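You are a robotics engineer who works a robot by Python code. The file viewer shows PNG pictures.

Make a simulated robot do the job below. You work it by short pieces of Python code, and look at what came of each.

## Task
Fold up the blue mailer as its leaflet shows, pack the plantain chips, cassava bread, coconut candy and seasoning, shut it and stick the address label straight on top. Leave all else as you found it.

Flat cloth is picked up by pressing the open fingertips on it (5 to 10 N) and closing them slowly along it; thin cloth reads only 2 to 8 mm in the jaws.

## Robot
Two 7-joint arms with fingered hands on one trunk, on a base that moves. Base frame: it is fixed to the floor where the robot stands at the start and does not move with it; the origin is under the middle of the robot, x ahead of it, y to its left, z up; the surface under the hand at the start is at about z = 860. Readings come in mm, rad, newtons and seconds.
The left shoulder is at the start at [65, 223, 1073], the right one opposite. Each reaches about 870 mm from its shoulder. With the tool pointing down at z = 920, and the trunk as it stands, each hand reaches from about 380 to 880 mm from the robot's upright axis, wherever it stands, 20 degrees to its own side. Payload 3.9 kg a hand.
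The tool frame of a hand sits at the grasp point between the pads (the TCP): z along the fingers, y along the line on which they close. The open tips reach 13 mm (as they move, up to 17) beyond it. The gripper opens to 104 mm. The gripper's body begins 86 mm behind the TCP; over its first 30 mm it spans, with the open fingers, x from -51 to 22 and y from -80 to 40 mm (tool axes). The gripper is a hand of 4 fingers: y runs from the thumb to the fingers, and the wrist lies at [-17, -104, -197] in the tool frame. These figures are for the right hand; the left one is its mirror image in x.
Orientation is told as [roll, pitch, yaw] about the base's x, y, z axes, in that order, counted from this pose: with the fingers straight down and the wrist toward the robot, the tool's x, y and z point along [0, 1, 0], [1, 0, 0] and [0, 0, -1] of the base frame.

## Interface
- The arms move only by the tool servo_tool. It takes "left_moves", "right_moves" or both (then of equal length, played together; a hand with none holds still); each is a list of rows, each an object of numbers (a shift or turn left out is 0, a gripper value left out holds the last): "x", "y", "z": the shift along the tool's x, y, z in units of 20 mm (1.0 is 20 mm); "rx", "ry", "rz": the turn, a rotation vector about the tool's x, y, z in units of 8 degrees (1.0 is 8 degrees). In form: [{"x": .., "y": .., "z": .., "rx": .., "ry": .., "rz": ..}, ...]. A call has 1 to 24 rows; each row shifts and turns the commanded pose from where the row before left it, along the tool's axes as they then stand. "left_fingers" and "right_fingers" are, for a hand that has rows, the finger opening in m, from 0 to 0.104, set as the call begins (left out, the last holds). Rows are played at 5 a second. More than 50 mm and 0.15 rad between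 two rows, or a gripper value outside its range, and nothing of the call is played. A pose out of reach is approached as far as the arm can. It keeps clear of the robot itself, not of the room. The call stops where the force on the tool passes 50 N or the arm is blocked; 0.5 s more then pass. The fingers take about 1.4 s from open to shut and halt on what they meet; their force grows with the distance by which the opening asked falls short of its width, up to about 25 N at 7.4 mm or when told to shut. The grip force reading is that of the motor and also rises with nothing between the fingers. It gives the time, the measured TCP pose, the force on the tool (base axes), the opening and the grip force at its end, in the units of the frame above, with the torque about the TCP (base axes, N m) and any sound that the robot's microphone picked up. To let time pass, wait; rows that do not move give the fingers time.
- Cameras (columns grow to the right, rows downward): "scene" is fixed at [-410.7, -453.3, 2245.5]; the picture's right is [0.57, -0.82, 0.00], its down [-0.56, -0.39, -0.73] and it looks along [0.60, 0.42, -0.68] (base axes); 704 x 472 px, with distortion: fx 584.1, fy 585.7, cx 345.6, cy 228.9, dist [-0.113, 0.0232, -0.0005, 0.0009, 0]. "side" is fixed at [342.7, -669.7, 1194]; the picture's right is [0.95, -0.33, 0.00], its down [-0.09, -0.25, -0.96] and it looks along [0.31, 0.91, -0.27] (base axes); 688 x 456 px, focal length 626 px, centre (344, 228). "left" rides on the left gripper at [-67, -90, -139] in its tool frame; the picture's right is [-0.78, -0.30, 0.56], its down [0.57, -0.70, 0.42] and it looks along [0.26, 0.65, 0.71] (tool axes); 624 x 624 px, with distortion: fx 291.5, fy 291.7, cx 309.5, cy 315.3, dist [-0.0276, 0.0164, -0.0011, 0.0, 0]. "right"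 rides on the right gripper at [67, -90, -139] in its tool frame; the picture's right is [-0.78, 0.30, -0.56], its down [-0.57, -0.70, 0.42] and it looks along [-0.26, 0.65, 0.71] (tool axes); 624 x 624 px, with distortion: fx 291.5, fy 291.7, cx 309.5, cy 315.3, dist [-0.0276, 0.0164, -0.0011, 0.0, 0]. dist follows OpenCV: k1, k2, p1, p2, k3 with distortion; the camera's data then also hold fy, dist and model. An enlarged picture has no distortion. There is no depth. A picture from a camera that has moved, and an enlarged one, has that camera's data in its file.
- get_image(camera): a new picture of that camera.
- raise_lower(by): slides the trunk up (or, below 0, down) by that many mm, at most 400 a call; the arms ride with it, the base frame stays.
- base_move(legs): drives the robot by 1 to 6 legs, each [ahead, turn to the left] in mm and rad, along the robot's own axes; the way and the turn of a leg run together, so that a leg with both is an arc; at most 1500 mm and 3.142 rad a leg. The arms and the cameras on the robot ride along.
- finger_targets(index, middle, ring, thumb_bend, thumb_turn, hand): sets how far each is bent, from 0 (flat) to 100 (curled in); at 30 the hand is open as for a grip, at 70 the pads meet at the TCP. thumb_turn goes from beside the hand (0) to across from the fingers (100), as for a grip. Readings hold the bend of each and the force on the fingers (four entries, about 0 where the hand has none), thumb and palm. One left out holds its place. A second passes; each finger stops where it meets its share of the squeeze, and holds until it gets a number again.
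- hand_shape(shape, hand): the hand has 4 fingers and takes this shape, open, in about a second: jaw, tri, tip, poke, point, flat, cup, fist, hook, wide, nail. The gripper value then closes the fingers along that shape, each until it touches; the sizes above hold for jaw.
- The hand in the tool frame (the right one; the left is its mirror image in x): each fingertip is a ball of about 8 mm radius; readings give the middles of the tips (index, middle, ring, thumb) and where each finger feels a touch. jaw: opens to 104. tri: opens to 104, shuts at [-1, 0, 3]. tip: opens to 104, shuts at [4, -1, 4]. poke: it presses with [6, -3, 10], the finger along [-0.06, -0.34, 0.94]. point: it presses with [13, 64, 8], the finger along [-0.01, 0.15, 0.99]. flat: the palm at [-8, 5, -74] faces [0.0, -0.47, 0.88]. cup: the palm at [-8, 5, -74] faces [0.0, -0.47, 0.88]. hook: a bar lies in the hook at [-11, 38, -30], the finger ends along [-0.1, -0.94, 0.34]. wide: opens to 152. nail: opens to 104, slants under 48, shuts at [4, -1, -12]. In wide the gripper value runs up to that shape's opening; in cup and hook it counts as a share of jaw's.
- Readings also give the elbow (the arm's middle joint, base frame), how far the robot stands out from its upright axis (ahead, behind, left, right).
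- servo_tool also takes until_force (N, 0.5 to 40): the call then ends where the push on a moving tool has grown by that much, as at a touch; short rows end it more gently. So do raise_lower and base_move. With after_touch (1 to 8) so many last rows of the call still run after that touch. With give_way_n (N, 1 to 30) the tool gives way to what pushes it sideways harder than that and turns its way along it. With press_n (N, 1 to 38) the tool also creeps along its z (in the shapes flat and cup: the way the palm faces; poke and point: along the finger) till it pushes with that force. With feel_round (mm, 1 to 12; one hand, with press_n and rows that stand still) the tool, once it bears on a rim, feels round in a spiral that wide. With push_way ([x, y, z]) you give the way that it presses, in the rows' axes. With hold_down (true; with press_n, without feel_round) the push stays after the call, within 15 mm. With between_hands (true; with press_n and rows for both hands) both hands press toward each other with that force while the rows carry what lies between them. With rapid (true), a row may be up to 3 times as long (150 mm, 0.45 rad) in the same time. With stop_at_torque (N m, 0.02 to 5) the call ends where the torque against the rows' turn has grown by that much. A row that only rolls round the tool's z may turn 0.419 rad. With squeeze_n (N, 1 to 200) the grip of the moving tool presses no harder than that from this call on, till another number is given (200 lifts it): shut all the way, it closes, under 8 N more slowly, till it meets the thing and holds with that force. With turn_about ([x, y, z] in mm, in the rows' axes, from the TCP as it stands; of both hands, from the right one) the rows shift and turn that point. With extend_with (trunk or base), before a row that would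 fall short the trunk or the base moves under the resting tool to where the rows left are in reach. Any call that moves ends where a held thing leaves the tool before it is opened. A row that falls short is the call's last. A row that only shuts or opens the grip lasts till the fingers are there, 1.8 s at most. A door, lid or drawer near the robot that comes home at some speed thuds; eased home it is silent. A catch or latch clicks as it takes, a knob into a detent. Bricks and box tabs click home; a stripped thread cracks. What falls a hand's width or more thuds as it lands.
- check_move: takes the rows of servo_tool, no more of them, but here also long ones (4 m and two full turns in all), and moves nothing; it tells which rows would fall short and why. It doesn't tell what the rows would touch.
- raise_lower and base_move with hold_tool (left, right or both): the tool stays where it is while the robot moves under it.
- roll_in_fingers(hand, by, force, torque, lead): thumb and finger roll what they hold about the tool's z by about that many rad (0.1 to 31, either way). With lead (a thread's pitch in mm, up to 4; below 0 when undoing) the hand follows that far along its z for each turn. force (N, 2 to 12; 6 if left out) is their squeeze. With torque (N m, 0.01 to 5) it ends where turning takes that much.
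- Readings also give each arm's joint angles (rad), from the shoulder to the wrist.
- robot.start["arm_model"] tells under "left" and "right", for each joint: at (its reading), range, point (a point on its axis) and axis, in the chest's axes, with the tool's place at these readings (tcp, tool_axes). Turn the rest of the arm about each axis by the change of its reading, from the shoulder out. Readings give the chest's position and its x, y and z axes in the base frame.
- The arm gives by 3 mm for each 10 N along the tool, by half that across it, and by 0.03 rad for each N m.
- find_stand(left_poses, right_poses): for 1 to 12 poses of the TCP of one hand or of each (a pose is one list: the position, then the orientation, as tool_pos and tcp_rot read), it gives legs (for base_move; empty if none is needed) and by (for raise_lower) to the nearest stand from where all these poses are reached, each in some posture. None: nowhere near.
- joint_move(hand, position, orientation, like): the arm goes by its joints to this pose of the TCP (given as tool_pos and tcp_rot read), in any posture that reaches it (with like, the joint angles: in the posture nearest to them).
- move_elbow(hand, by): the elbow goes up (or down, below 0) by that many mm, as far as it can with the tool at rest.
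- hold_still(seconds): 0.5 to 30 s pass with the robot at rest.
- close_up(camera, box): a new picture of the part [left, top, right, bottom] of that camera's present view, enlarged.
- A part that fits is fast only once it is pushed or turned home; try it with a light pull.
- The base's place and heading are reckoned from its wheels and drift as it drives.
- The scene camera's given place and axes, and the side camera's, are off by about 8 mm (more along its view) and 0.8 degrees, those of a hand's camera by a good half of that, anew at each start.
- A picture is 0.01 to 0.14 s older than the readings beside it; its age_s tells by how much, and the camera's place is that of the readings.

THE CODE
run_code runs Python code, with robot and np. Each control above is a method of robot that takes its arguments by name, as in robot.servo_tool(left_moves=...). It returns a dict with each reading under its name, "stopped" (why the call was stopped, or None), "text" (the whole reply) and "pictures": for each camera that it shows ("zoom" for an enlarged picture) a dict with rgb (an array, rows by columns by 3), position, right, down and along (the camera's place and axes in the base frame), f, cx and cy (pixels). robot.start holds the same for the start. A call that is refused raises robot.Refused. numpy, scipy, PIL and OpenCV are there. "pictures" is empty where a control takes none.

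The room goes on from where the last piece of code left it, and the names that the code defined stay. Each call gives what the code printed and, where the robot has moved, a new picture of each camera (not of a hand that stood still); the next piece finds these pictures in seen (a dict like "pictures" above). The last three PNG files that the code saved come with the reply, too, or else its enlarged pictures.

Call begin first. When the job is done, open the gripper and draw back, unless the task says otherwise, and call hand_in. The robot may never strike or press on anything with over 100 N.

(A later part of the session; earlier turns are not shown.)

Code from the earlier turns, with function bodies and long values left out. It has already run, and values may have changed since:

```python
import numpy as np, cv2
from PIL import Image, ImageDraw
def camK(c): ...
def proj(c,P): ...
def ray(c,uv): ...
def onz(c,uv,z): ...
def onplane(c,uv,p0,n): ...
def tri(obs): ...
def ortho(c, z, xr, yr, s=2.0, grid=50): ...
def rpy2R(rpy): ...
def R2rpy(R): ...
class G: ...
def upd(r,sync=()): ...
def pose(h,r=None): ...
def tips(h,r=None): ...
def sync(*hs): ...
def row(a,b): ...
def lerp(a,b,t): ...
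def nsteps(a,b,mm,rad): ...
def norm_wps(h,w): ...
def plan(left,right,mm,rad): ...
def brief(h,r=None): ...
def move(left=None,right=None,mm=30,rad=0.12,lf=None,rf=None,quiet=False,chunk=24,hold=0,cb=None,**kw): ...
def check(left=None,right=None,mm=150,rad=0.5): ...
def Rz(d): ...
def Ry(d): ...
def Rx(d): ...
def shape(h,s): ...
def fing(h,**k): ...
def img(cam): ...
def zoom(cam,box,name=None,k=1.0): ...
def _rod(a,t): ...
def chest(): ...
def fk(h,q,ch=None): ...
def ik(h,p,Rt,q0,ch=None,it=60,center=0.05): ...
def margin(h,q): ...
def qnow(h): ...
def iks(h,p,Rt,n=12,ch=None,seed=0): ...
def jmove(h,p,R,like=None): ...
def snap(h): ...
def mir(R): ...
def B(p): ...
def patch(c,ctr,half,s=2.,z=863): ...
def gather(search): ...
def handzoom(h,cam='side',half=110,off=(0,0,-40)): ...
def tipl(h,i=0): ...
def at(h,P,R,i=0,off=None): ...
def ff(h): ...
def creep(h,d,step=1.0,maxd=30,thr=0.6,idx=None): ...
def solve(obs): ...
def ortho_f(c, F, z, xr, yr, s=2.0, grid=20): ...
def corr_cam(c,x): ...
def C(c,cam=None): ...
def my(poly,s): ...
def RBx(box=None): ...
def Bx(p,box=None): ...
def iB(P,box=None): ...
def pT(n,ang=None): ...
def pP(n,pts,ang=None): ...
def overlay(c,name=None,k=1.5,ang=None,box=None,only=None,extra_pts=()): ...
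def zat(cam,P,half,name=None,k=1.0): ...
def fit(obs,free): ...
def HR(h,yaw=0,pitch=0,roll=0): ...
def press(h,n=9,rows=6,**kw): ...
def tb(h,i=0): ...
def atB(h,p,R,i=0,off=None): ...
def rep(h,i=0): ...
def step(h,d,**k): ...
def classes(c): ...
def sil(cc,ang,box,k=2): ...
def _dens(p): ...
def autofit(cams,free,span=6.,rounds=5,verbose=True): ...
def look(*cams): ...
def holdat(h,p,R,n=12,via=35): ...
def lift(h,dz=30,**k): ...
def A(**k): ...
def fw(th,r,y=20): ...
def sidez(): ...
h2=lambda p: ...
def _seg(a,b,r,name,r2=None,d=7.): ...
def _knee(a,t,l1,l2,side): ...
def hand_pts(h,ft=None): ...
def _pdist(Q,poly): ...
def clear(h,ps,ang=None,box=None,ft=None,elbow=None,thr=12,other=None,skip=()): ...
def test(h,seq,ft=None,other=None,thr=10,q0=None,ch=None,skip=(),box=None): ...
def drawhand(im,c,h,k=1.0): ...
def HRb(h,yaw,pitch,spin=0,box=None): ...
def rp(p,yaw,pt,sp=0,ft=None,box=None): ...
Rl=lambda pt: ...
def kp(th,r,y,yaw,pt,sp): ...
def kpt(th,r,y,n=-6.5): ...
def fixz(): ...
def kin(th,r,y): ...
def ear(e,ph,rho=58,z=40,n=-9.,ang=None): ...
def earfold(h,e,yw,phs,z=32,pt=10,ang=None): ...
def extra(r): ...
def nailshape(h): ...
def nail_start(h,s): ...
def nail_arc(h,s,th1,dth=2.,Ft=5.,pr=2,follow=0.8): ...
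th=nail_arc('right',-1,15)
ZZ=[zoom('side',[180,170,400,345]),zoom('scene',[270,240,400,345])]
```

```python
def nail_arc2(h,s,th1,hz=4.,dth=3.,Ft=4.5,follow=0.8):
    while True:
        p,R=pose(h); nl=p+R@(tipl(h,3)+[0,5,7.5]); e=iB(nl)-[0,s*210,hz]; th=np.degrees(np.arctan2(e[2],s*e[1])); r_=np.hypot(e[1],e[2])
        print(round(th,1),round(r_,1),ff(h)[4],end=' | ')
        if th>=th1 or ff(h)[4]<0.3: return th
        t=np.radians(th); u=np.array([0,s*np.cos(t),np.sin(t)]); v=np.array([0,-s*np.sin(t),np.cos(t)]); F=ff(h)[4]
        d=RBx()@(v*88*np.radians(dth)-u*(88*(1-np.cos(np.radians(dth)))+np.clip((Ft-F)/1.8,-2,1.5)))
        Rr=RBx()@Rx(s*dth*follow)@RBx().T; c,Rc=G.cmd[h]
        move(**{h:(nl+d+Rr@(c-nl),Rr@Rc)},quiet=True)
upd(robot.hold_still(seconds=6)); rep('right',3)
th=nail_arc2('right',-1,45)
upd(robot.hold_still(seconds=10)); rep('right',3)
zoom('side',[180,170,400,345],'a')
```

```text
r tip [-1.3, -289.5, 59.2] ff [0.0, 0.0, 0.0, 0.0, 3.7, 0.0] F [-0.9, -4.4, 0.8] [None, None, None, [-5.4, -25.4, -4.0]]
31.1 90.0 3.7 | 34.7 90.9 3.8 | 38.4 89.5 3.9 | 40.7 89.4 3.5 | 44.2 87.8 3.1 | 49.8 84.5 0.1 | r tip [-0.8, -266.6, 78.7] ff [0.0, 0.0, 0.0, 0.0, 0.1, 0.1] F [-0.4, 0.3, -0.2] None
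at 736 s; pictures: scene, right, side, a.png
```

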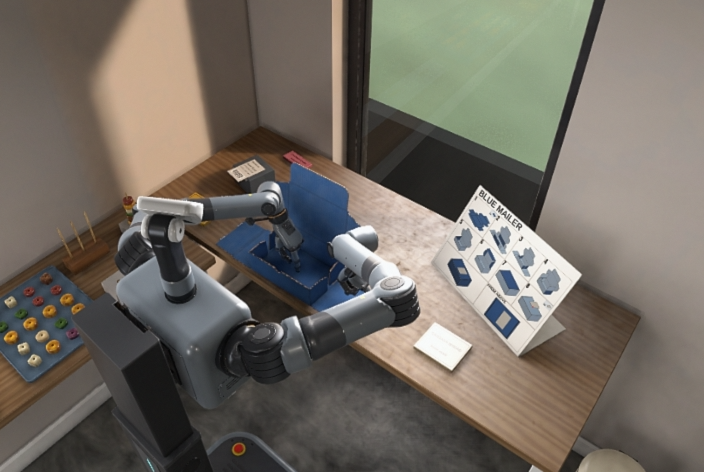

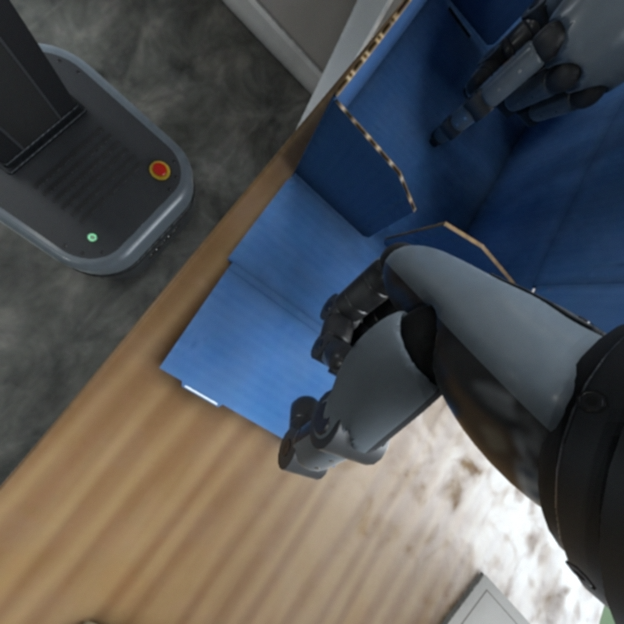

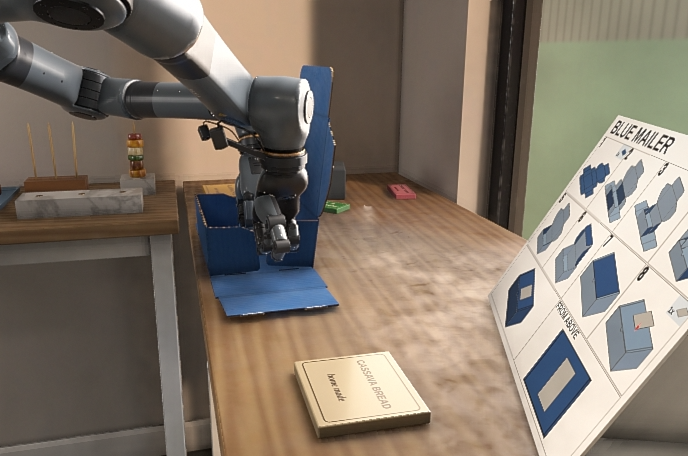

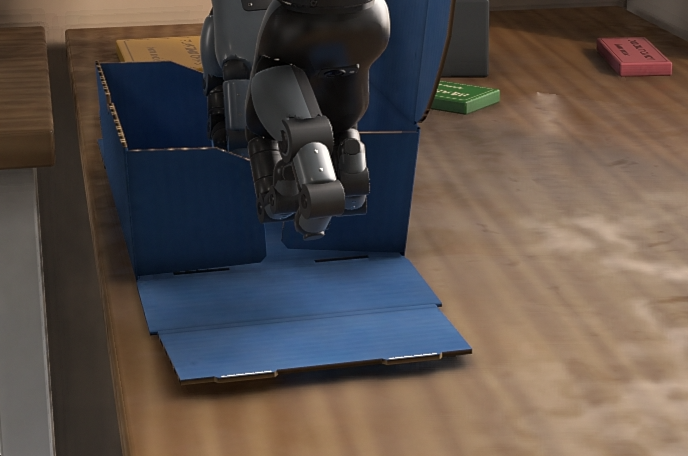

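```python
move(right=[atB('right',(0,-310,70),HR('right',90,-10),3),atB('right',(0,-330,40),HR('right',90,5),3)],quiet=True)
z=zoom('side',[205,285,355,335],'a',2)
print([np.round(iB(onplane(C(z),(np.array(p)+.5)/2-.5,Bx((0,-297,0)),RBx()@[0,1,0])),1) for p in [(0,0)]])
G.ang.update(SR=0.,MR=3.,IR=3.); overlay(z,'b',2,only=['SR','MR','IR'])
```

```text
[array([ -98.9, -297. ,   88.2])]
at 738 s; pictures: scene, right, left, side, a.png, b.png
```

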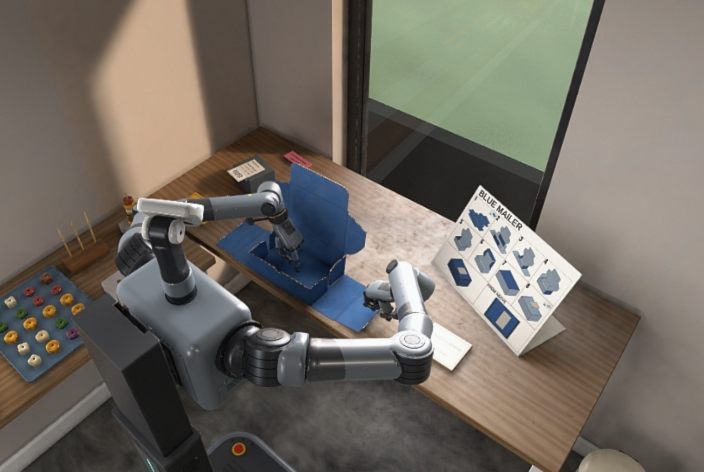

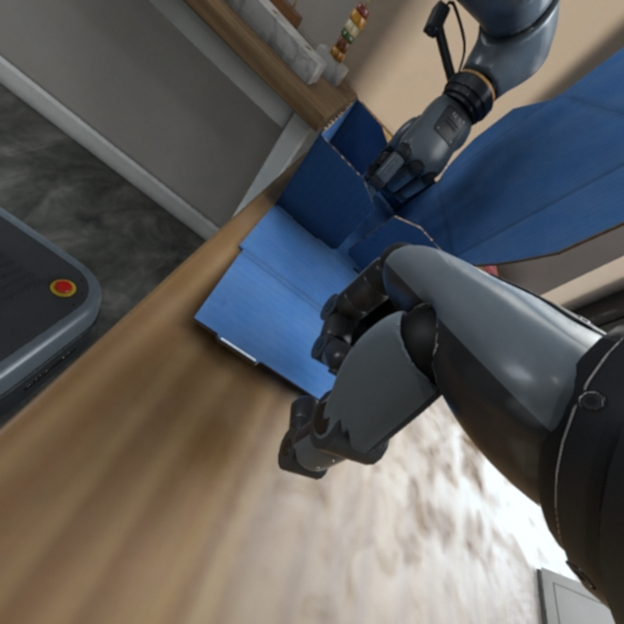

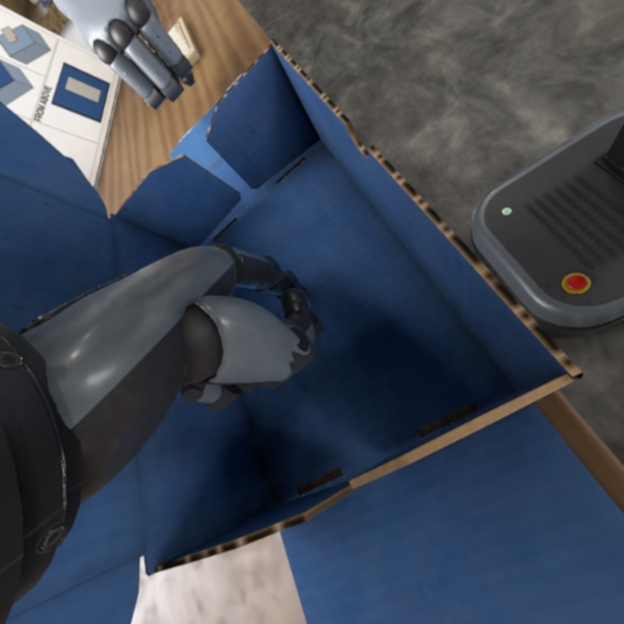

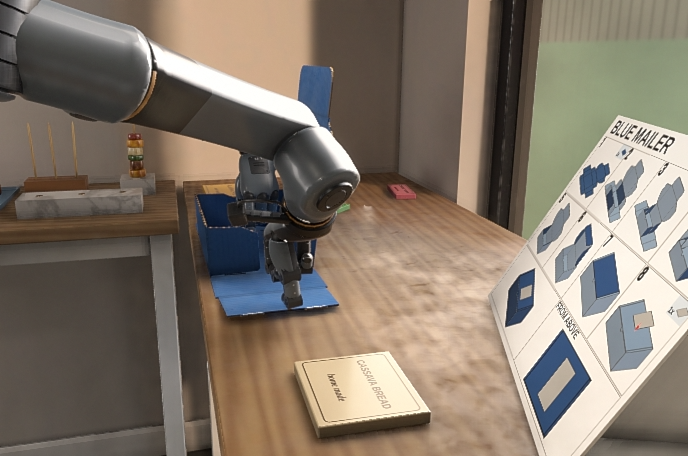

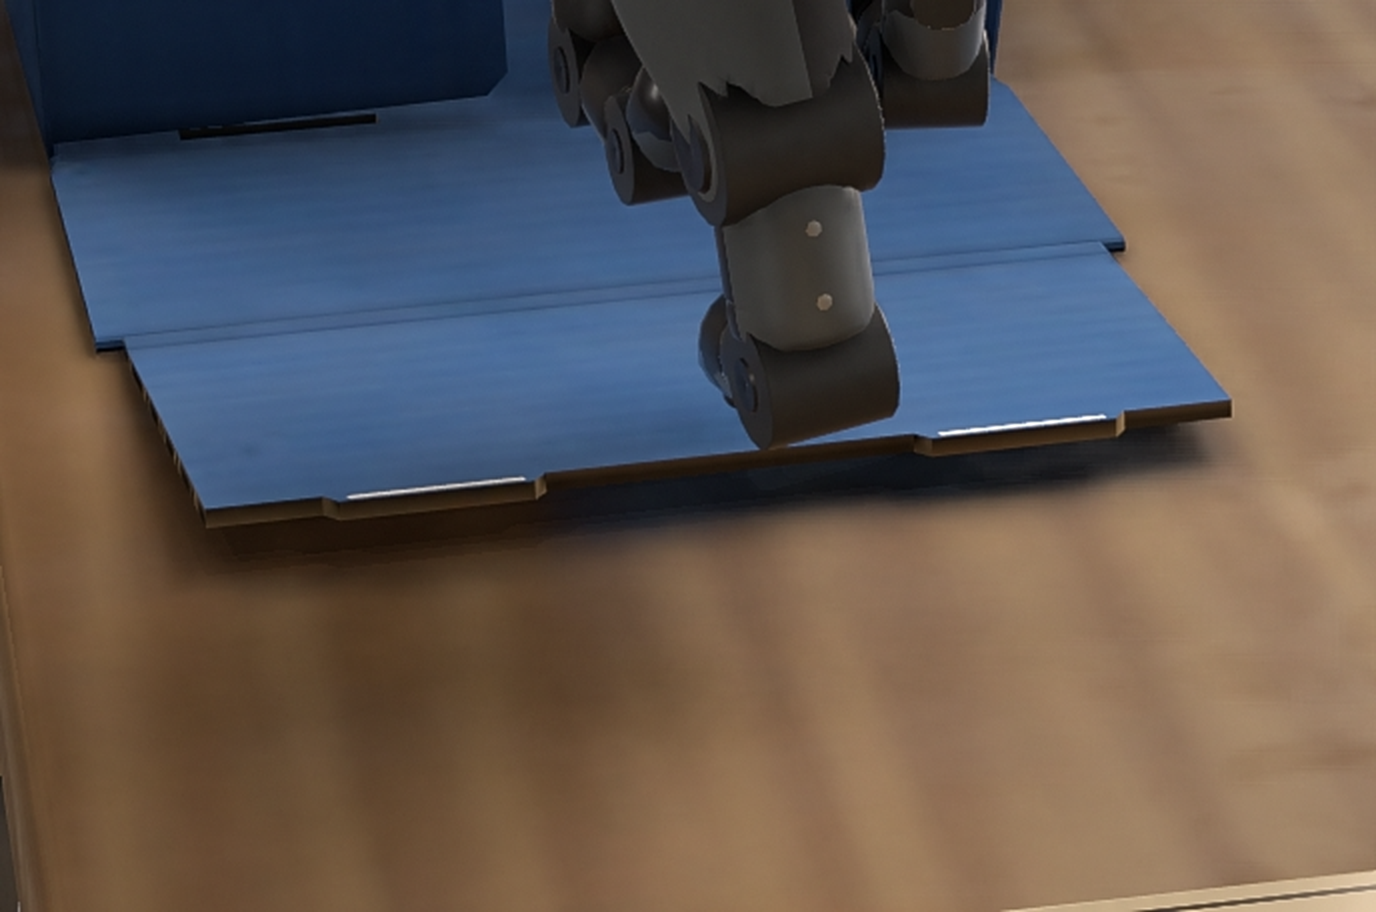

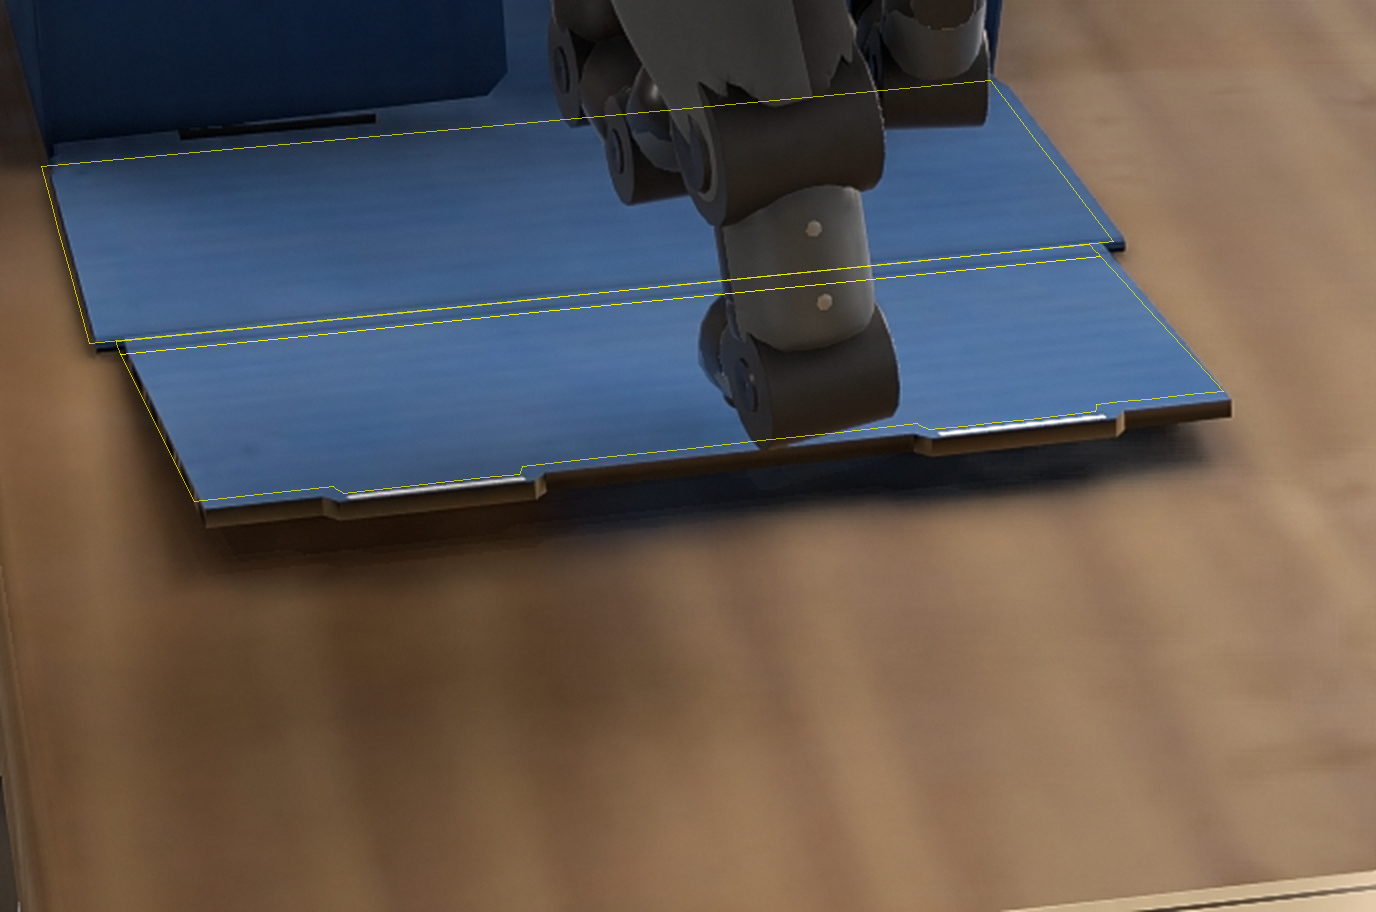

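```python
def under(h,s):
    R=HR(h,90,6)
    move(**{h:[atB(h,(0,s*318,25),R,3),atB(h,(0,s*314,13),R,3)]},mm=10,quiet=True)
    creep(h,[0,0,-1],0.8,9,0.4,idx=4); rep(h,3); F0=ff(h)[4]
    for i in range(14):
        step(h,(0,-s*1.8,0)); print(tb(h,3).tolist(),ff(h).tolist(),G.st.get(h+'_touch',[0]*4)[3])
        if ff(h)[4]>F0+3 or abs(tb(h,3)[1])<291: break
under('right',-1)
zoom('side',[205,270,355,335],'a',1)
```

```text
r tip [-0.1, -312.6, 9.4] ff [0.0, 0.0, 0.0, 0.0, 3.8, 0.0] F [0.5, 1.2, 3.9] [None, None, None, [4.4, -32.1, -4.4]]
[-0.4, -313.1, 10.5] [0.0, 0.0, 0.0, 0.0, 2.7, 0.0] [4.2, -32.0, -5.2]
[0.0, -312.0, 7.3] [0.0, 0.1, 0.0, 0.0, 2.9, 0.1] [2.9, -33.1, -4.8]
[-0.6, -310.6, 7.7] [0.1, 0.1, 0.0, 0.1, 3.0, 0.1] [3.2, -33.4, -5.0]
[-0.4, -309.2, 6.7] [0.0, 0.0, 0.0, 0.1, 2.7, 0.0] [2.5, -33.2, -5.5]
[0.2, -307.4, 7.1] [0.1, 0.1, 0.0, 0.0, 4.9, 0.0] [3.1, -32.7, -5.0]
[0.7, -305.8, 7.5] [0.0, 0.1, 0.0, 0.0, 5.1, 0.0] [3.0, -31.6, -5.2]
[0.7, -303.8, 8.2] [0.0, 0.0, 0.0, 0.1, 7.4, 0.1] [2.2, -29.8, -7.5]
at 750 s; pictures: scene, right, side, a.png
```

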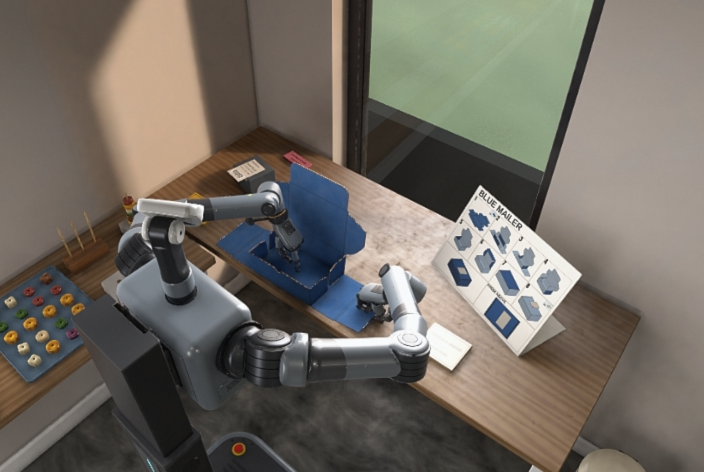

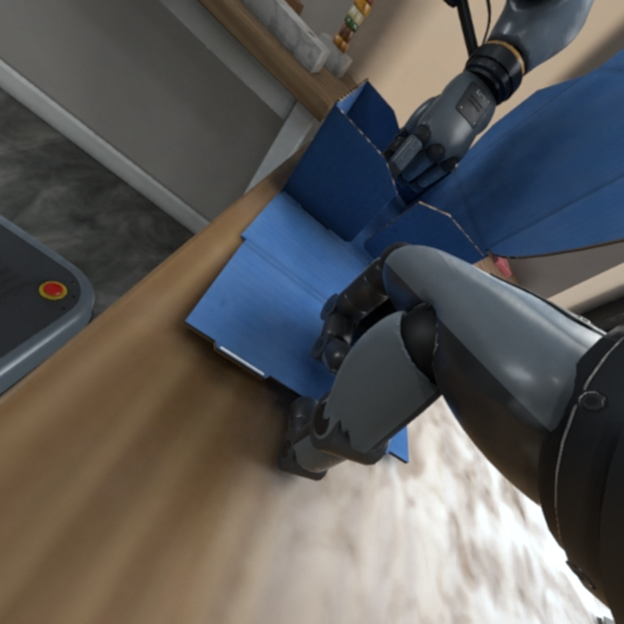

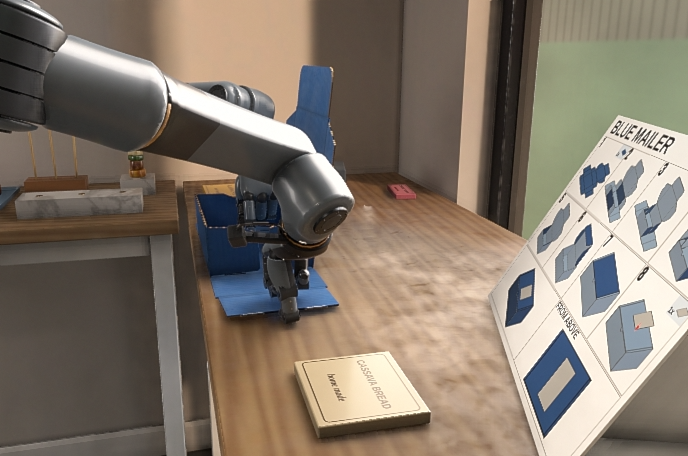

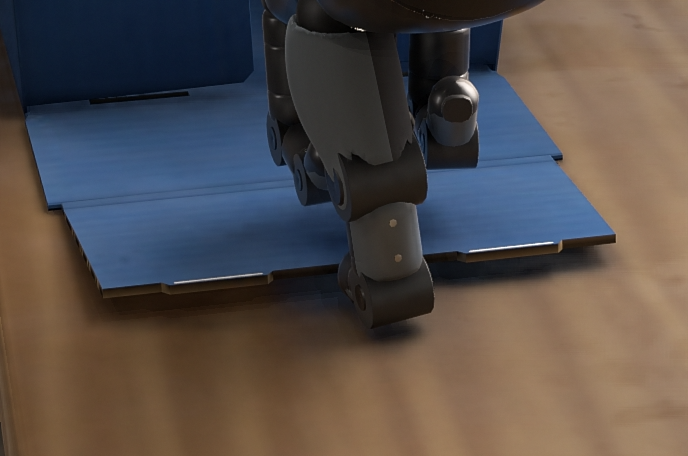

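```python
def rollup(h,s,n=5,dz=3.5,dp=6,Ft=3.5):
    for i in range(n):
        c0=tips(h)[3]; Rr=RBx()@Rx(-s*dp)@RBx().T; c,Rc=G.cmd[h]; F=ff(h)[4]
        dy=0 if i==0 else np.clip((Ft-F)/1.8,-1,1.5)
        move(**{h:(c0+RBx()@[0,-s*dy,dz]+Rr@(c-c0),Rr@Rc)},quiet=True)
        t=G.st.get(h+'_touch',[None]*4)[3]; p,R=pose(h)
        print(tb(h,3).tolist(),ff(h).tolist(),None if t is None else np.round(RBx().T@R@(np.array(t)-tipl(h,3)),1))
rollup('right',-1)
zoom('side',[205,250,355,335],'a',1)
```

```text
[0.4, -304.9, 10.2] [0.0, 0.0, 0.1, 0.0, 2.8, 0.1] [-0.1  7.8 -1.3]
[-0.3, -302.8, 15.2] [0.0, 0.0, 0.0, 0.0, 2.8, 0.1] [ 0.5  6.8 -1.7]
[0.7, -301.8, 19.5] [0.1, 0.1, 0.0, 0.0, 2.9, 0.1] [ 0.   5.3 -0.3]
[1.7, -300.6, 21.4] [0.0, 0.1, 0.0, 0.0, 1.9, 0.1] [0.5 6.  1.6]
[-0.4, -301.1, 25.6] [0.1, 0.0, 0.0, 0.0, 1.3, 0.0] [0.5 5.6 4.2]
at 753 s; pictures: scene, right, left, side, a.png
```

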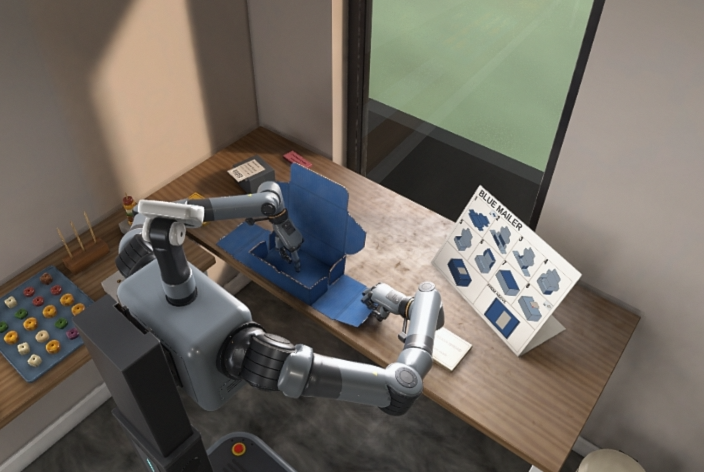

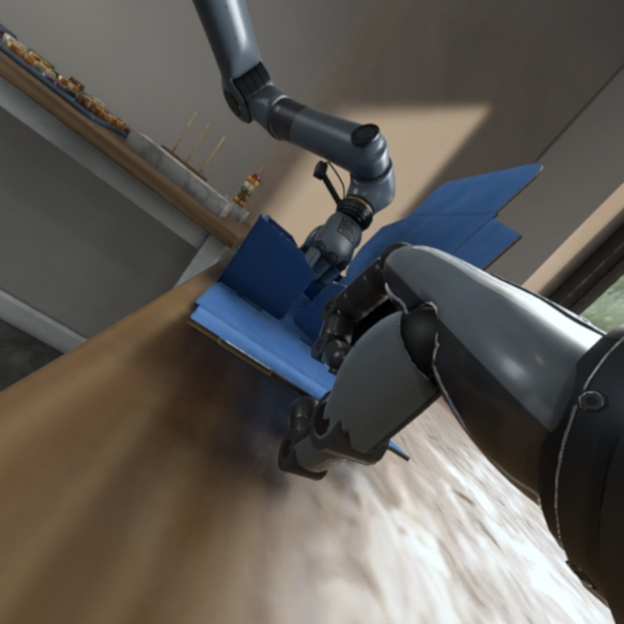

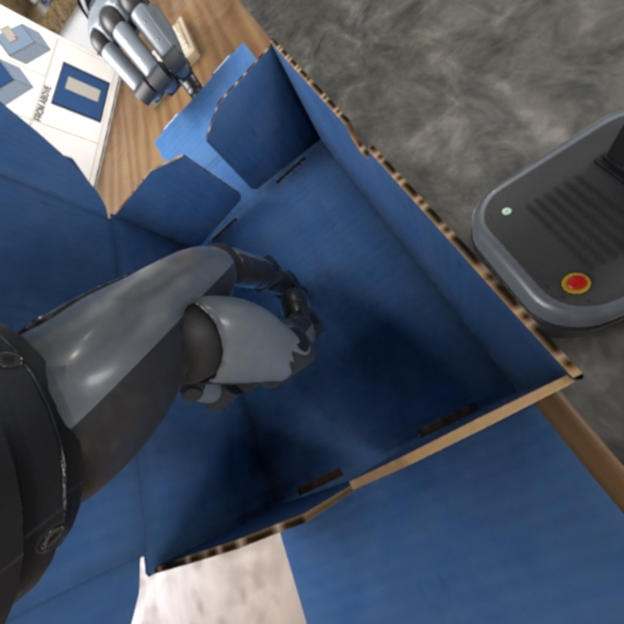

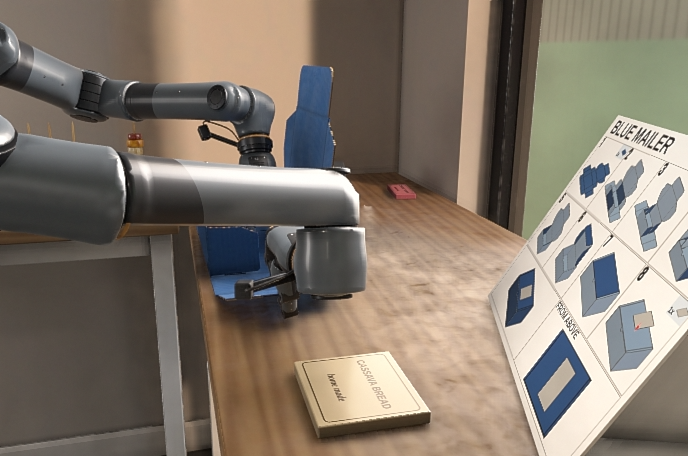

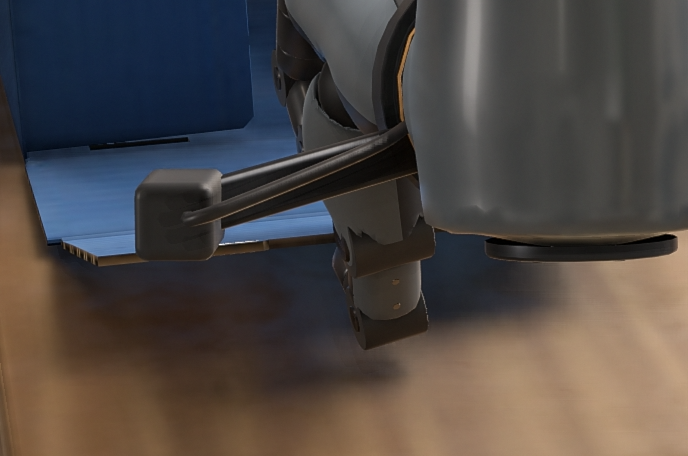

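```python
import inspect
cs=look('side','scene','right','left')
ims=[Image.fromarray(c['rgb']) for c in cs]
z=zat('side',Bx((0,-150,40)),260,'a')
z2=zat('scene',Bx((0,0,40)),450,'b')
W=Image.new('RGB',(1248,624)); W.paste(ims[2],(0,0)); W.paste(ims[3],(624,0)); W.save('c.png')
rep('right',3); rep('left',0); print(G.ang,G.box)
```

```text
r tip [-0.4, -301.1, 25.6] ff [0.1, 0.0, 0.0, 0.0, 1.3, 0.0] F [-0.3, -0.6, -0.1] [None, None, None, [0.0, -23.5, -13.5]]
l tip [1.9, -1.2, 9.1] ff [18.4, 0.0, 0.0, 0.1, 0.0, 0.1] F [-0.8, 0.9, 18.5] [[-15.0, 69.3, 6.2], None, None, None]
{'F': 89.0, 'K': 82.5, 'lid': 0.5, 'T': 0.0, 'eFL': 88, 'eKL': 87, 'SL': 0.0, 'ML': 0.0, 'IL': 0.0, 'WL': 0.0, 'eFR': 87.0, 'eKR': 90, 'SR': 0.0, 'MR': 3.0, 'IR': 3.0, 'WR': 7.5, 'pit': 0.0, 'rol': 0.0, 'dz': 0.0} {'x': 527.95, 'y': 384.65, 'yaw': -2.1375}
at 753 s; pictures: a.png, b.png, c.png
```

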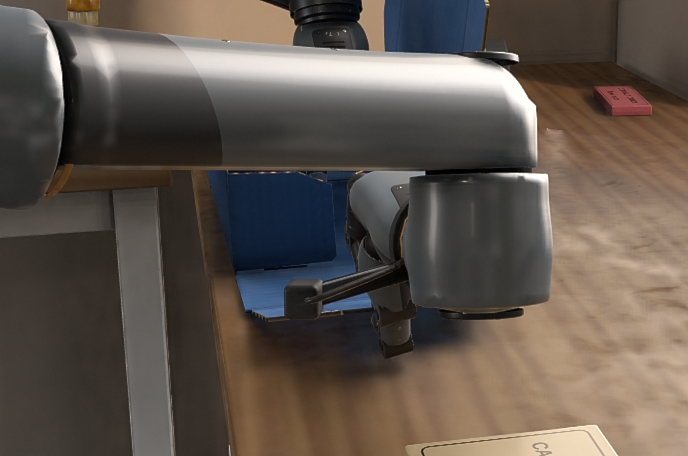

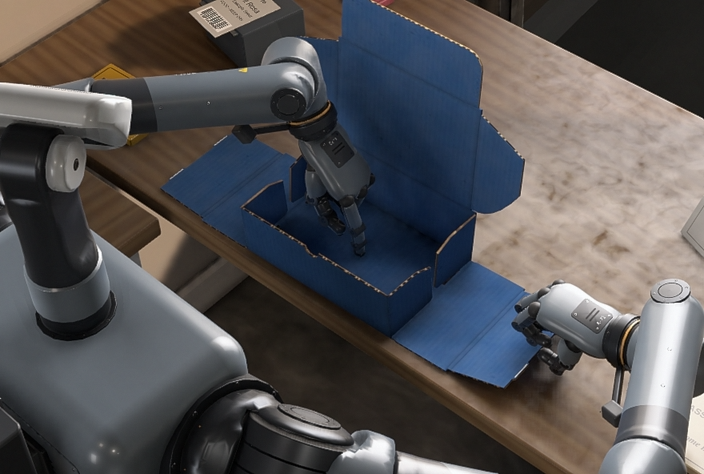

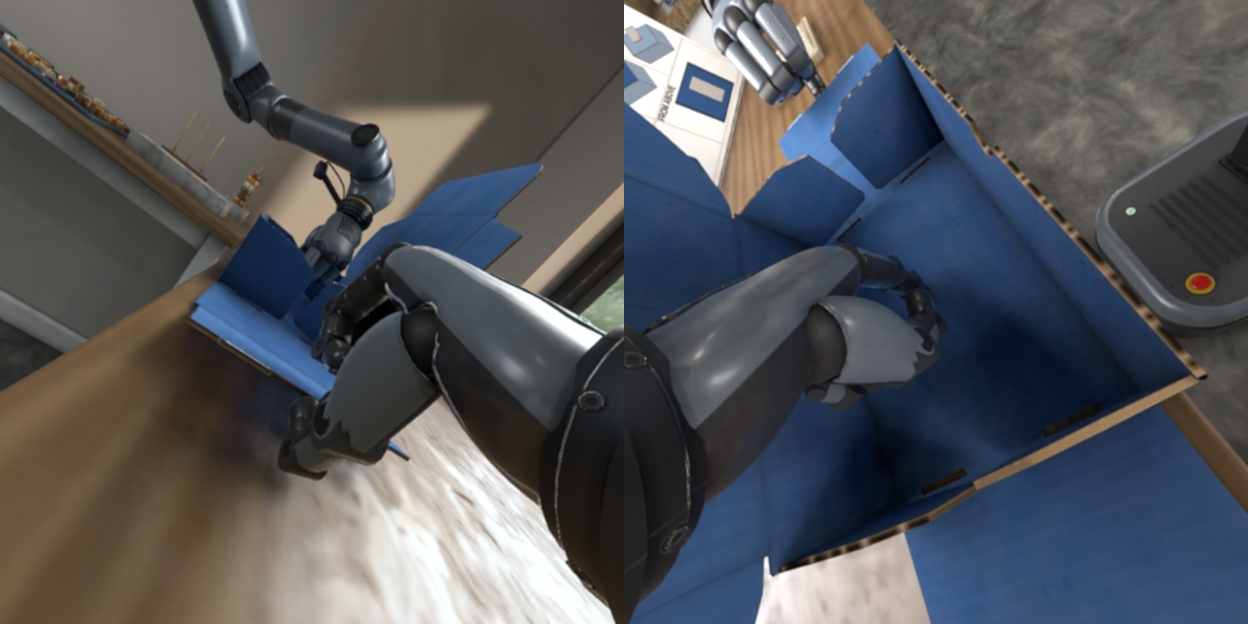

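```python
h='right'; s=-1
print(G.st['right_fingertips']); print([tb(h,i).tolist() for i in range(4)])
def toff(h,i=3):
    t=G.st.get(h+'_touch',[None]*4)[i]; p,R=pose(h)
    return None if t is None else np.round(RBx().T@R@(np.array(t)-tipl(h,i)),1).tolist()
for i in range(6):
    step(h,(0,2.0,1.0)); print(tb(h,3).tolist(),ff(h).tolist(),toff(h))
    if ff(h)[4]>6: break
cs=look('side','scene','right','left')
z=zat('scene',Bx((0,-220,40)),160,'a'); z=zat('right',Bx((0,-280,30)),110,'b'); z=zat('left',Bx((0,-280,30)),110,'c')
```

```text
[[6.7, -12.9, -43.5], [-10.8, -3.0, -46.6], [-29.8, -7.1, -54.5], [0.5, -30.5, -13.4]]
[[-6.5, -304.8, 60.3], [11.0, -298.7, 68.6], [30.0, -306.8, 72.4], [-0.4, -301.1, 25.6]]
[1.0, -297.6, 27.0] [0.0, 0.1, 0.0, 0.0, 0.4, 0.0] [0.7, 3.9, 6.2]
[-0.1, -295.9, 27.9] [0.0, 0.0, 0.1, 0.0, 0.4, 0.1] [0.5, 2.3, 7.4]
[0.7, -294.1, 27.7] [0.1, 0.1, 0.1, 0.0, 0.4, 0.0] [0.7, 2.6, 7.3]
[0.0, -291.2, 29.4] [0.0, 0.1, 0.0, 0.1, 0.5, 0.0] [0.5, 2.7, 7.2]
[1.0, -290.3, 29.9] [0.0, 0.0, 0.1, 0.0, 0.5, 0.1] [0.1, 2.6, 6.6]
[1.2, -288.5, 30.0] [0.0, 0.1, 0.0, 0.0, 0.6, 0.1] [0.1, 3.4, 6.6]
at 757 s; pictures: scene, right, left, side, a.png, b.png, c.png
```

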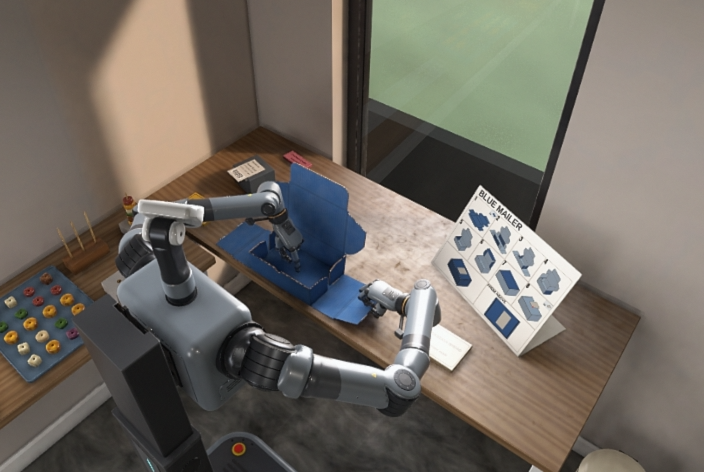

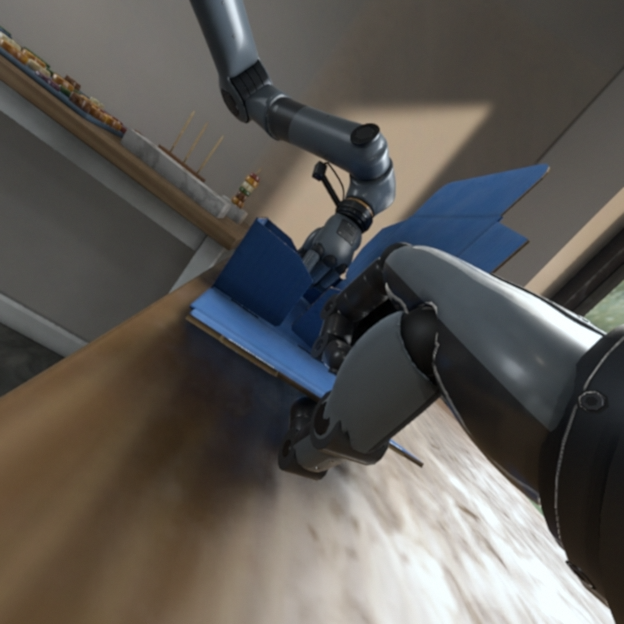

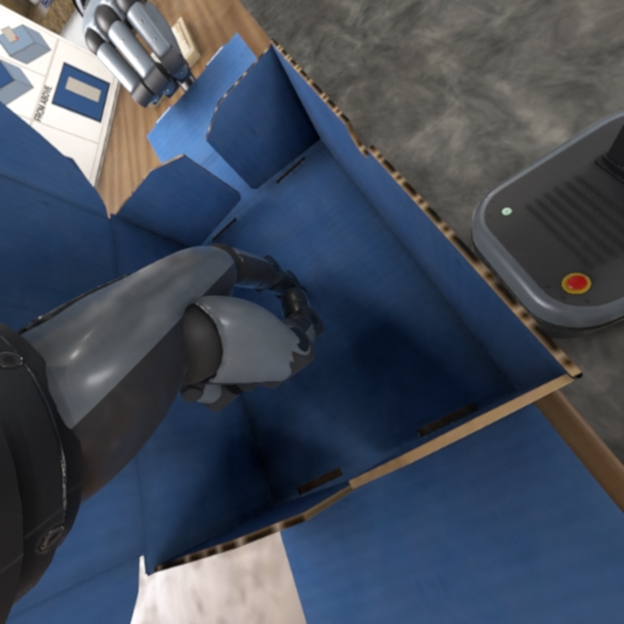

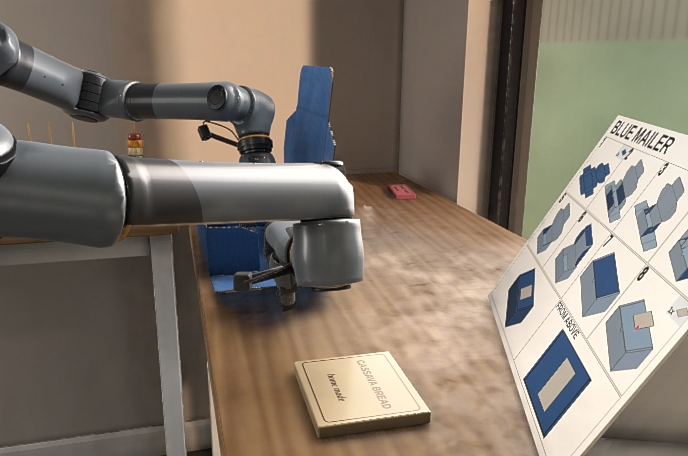

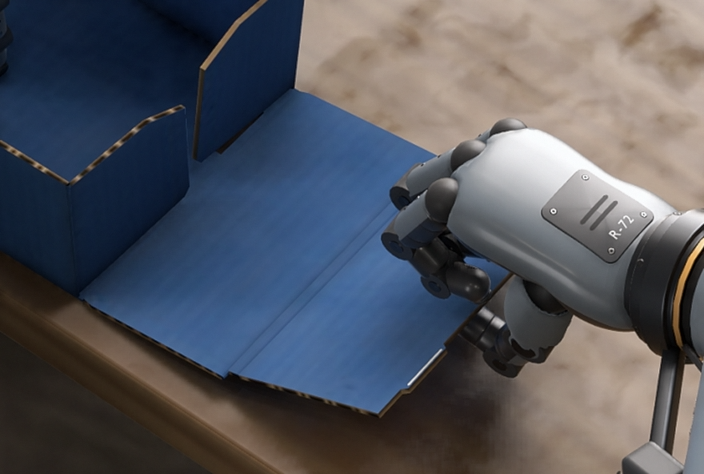

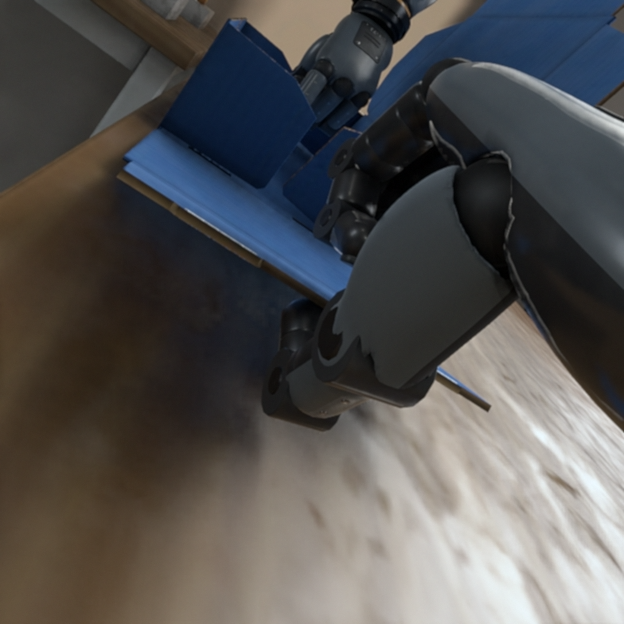

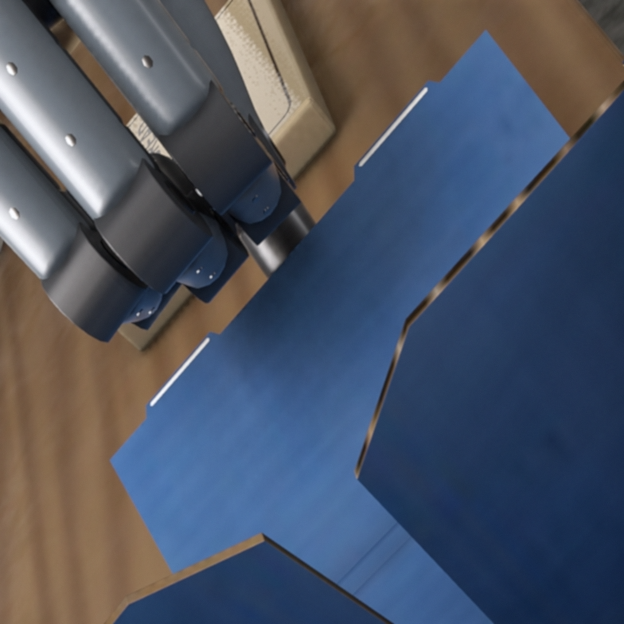

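```python
def thpose(h,s,th,r,pt,x=0):
    t=np.radians(th); return atB(h,(x,s*(124.5+r*np.cos(t)),1.5+r*np.sin(t)),HR(h,90,pt),3)
seq=[(thpose(h,s,th,160,36-(th-10)*0.6),A(SR=th,MR=3,IR=3),str(th)) for th in (10,25,40,55,70,85)]
test(h,seq,other=pose('left'),thr=8)
def sweep(h,s,ths,r=160,ptf=lambda th:36-(th-10)*0.6,fmax=5):
    for th in ths:
        move(**{h:thpose(h,s,th,r(th) if callable(r) else r,ptf(th))},mm=7,quiet=True); print(th,tb(h,3).tolist(),ff(h).tolist(),toff(h))
        if ff(h).max()>fmax or ff(h)[4]<0.15: break
sweep(h,s,[12,15,19,23,27,31,35,40,45],r=lambda th:max(159,165-(th-10)*0.6))
cs=look('side','scene','right','left')
z=zat('scene',Bx((0,-200,80)),190,'a')
```

```text
10 m0.61(j6) IR/thTip:-1 IR/thD:1 IR/thM:5
25 m0.68(j6) IR/thTip:-1 IR/thD:2 IR/thM:6
40 m0.75(j6) IR/thTip:-1 IR/thD:3 IR/thM:7
55 m0.70(j4) IR/thTip:-1 IR/thD:4
70 m0.71(j4) IR/thTip:-1 IR/thD:4
85 m0.79(j4) IR/thTip:-1 IR/thD:5
12 [0.9, -285.4, 34.3] [0.1, 0.1, 0.0, 0.0, 0.6, 0.0] [0.7, 3.1, 6.4]
15 [-0.5, -280.4, 42.6] [0.1, 0.1, 0.0, 0.1, 0.6, 0.1] [0.0, 2.6, 5.7]
19 [0.7, -276.2, 52.3] [0.1, 0.0, 0.0, 0.0, 0.9, 0.1] [0.6, 3.7, 5.9]
23 [1.5, -272.1, 62.9] [0.0, 0.1, 0.0, 0.0, 0.9, 0.0] [0.7, 4.2, 6.0]
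27 [2.2, -266.5, 72.5] [0.1, 0.1, 0.0, 0.1, 0.9, 0.1] [0.9, 4.6, 5.2]
31 [0.2, -262.5, 81.8] [0.0, 0.0, 0.1, 0.1, 0.8, 0.1] [0.1, 5.2, 5.7]
35 [0.6, -255.3, 91.5] [0.0, 0.1, 0.0, 0.0, 0.6, 0.1] [1.3, 5.3, 3.0]
40 [-1.5, -248.3, 102.7] [0.0, 0.0, 0.0, 0.0, 0.8, 0.0] [0.6, 5.6, 4.3]
45 [-0.0, -237.9, 112.8] [0.1, 0.1, 0.0, 0.1, 0.9, 0.0] [0.9, 5.8, 3.7]
at 765 s; pictures: scene, right, left, side, a.png
```

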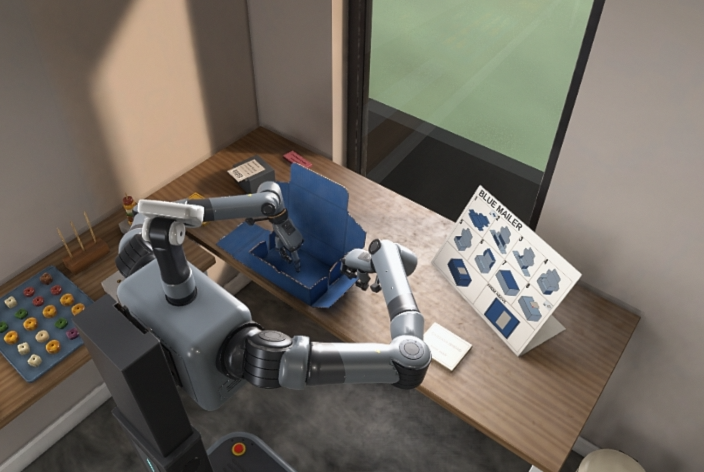

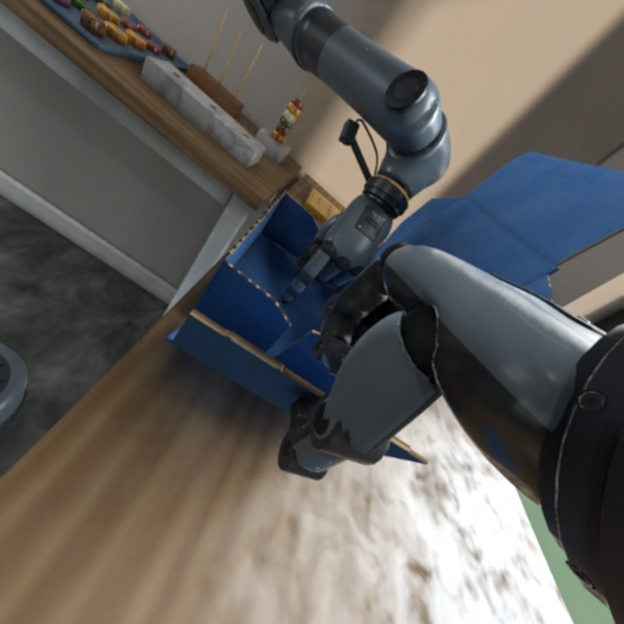

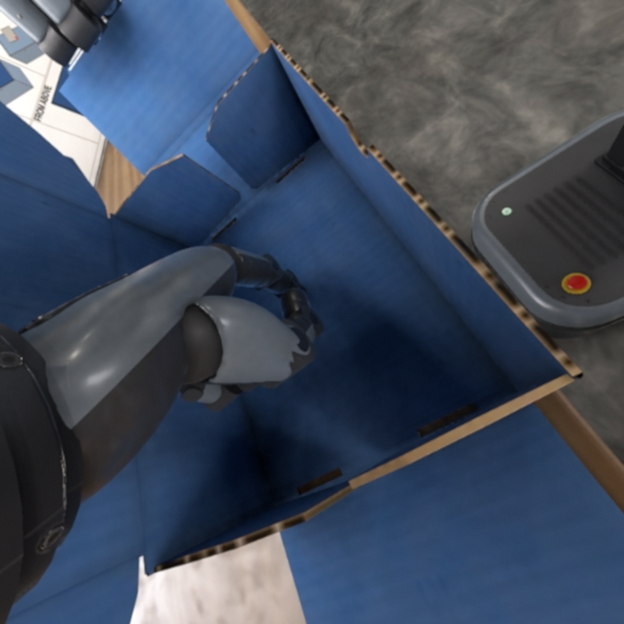

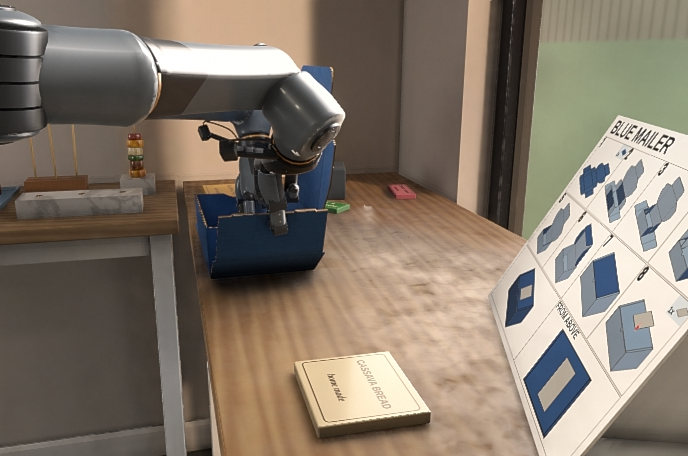

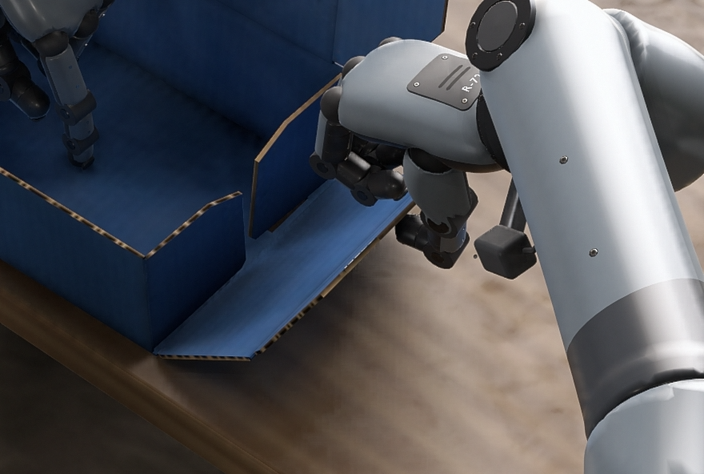

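```python
sweep(h,s,[50,55,60,65,70,75,80,84,88],r=lambda th:159-(th-45)*0.09,fmax=4)
cs=look('side','scene','right','left')
z=zat('scene',Bx((0,-120,80)),190,'a')
```

```text
50 [1.3, -227.4, 121.4] [0.0, 0.0, 0.0, 0.1, 0.9, 0.0] [-0.1, 7.3, 3.1]
55 [0.4, -216.3, 129.8] [0.2, 0.0, 0.0, 0.0, 0.8, 0.1] [0.1, 7.4, 1.6]
60 [2.5, -204.2, 135.8] [0.0, 0.0, 0.0, 0.1, 0.9, 0.0] [0.6, 7.2, 1.5]
65 [0.3, -192.4, 143.0] [0.0, 0.1, 0.0, 0.0, 0.8, 0.0] [0.7, 7.4, 1.3]
70 [2.0, -179.4, 148.2] [0.0, 0.1, 0.1, 0.0, 0.8, 0.1] [0.3, 7.3, -0.8]
75 [2.2, -166.4, 151.1] [0.1, 0.0, 0.0, 0.0, 0.8, 0.0] [0.8, 7.6, 0.0]
80 [0.8, -152.8, 152.4] [0.1, 0.0, 0.1, 0.1, 0.8, 0.1] [1.0, 8.2, -1.4]
84 [0.2, -140.9, 154.0] [0.0, 0.0, 0.0, 0.0, 0.6, 0.0] [0.6, 6.9, -1.9]
88 [0.7, -131.8, 155.5] [0.1, 0.0, 0.0, 0.0, 0.7, 0.0] [0.0, 6.1, -2.4]
at 773 s; pictures: scene, right, side, a.png
```

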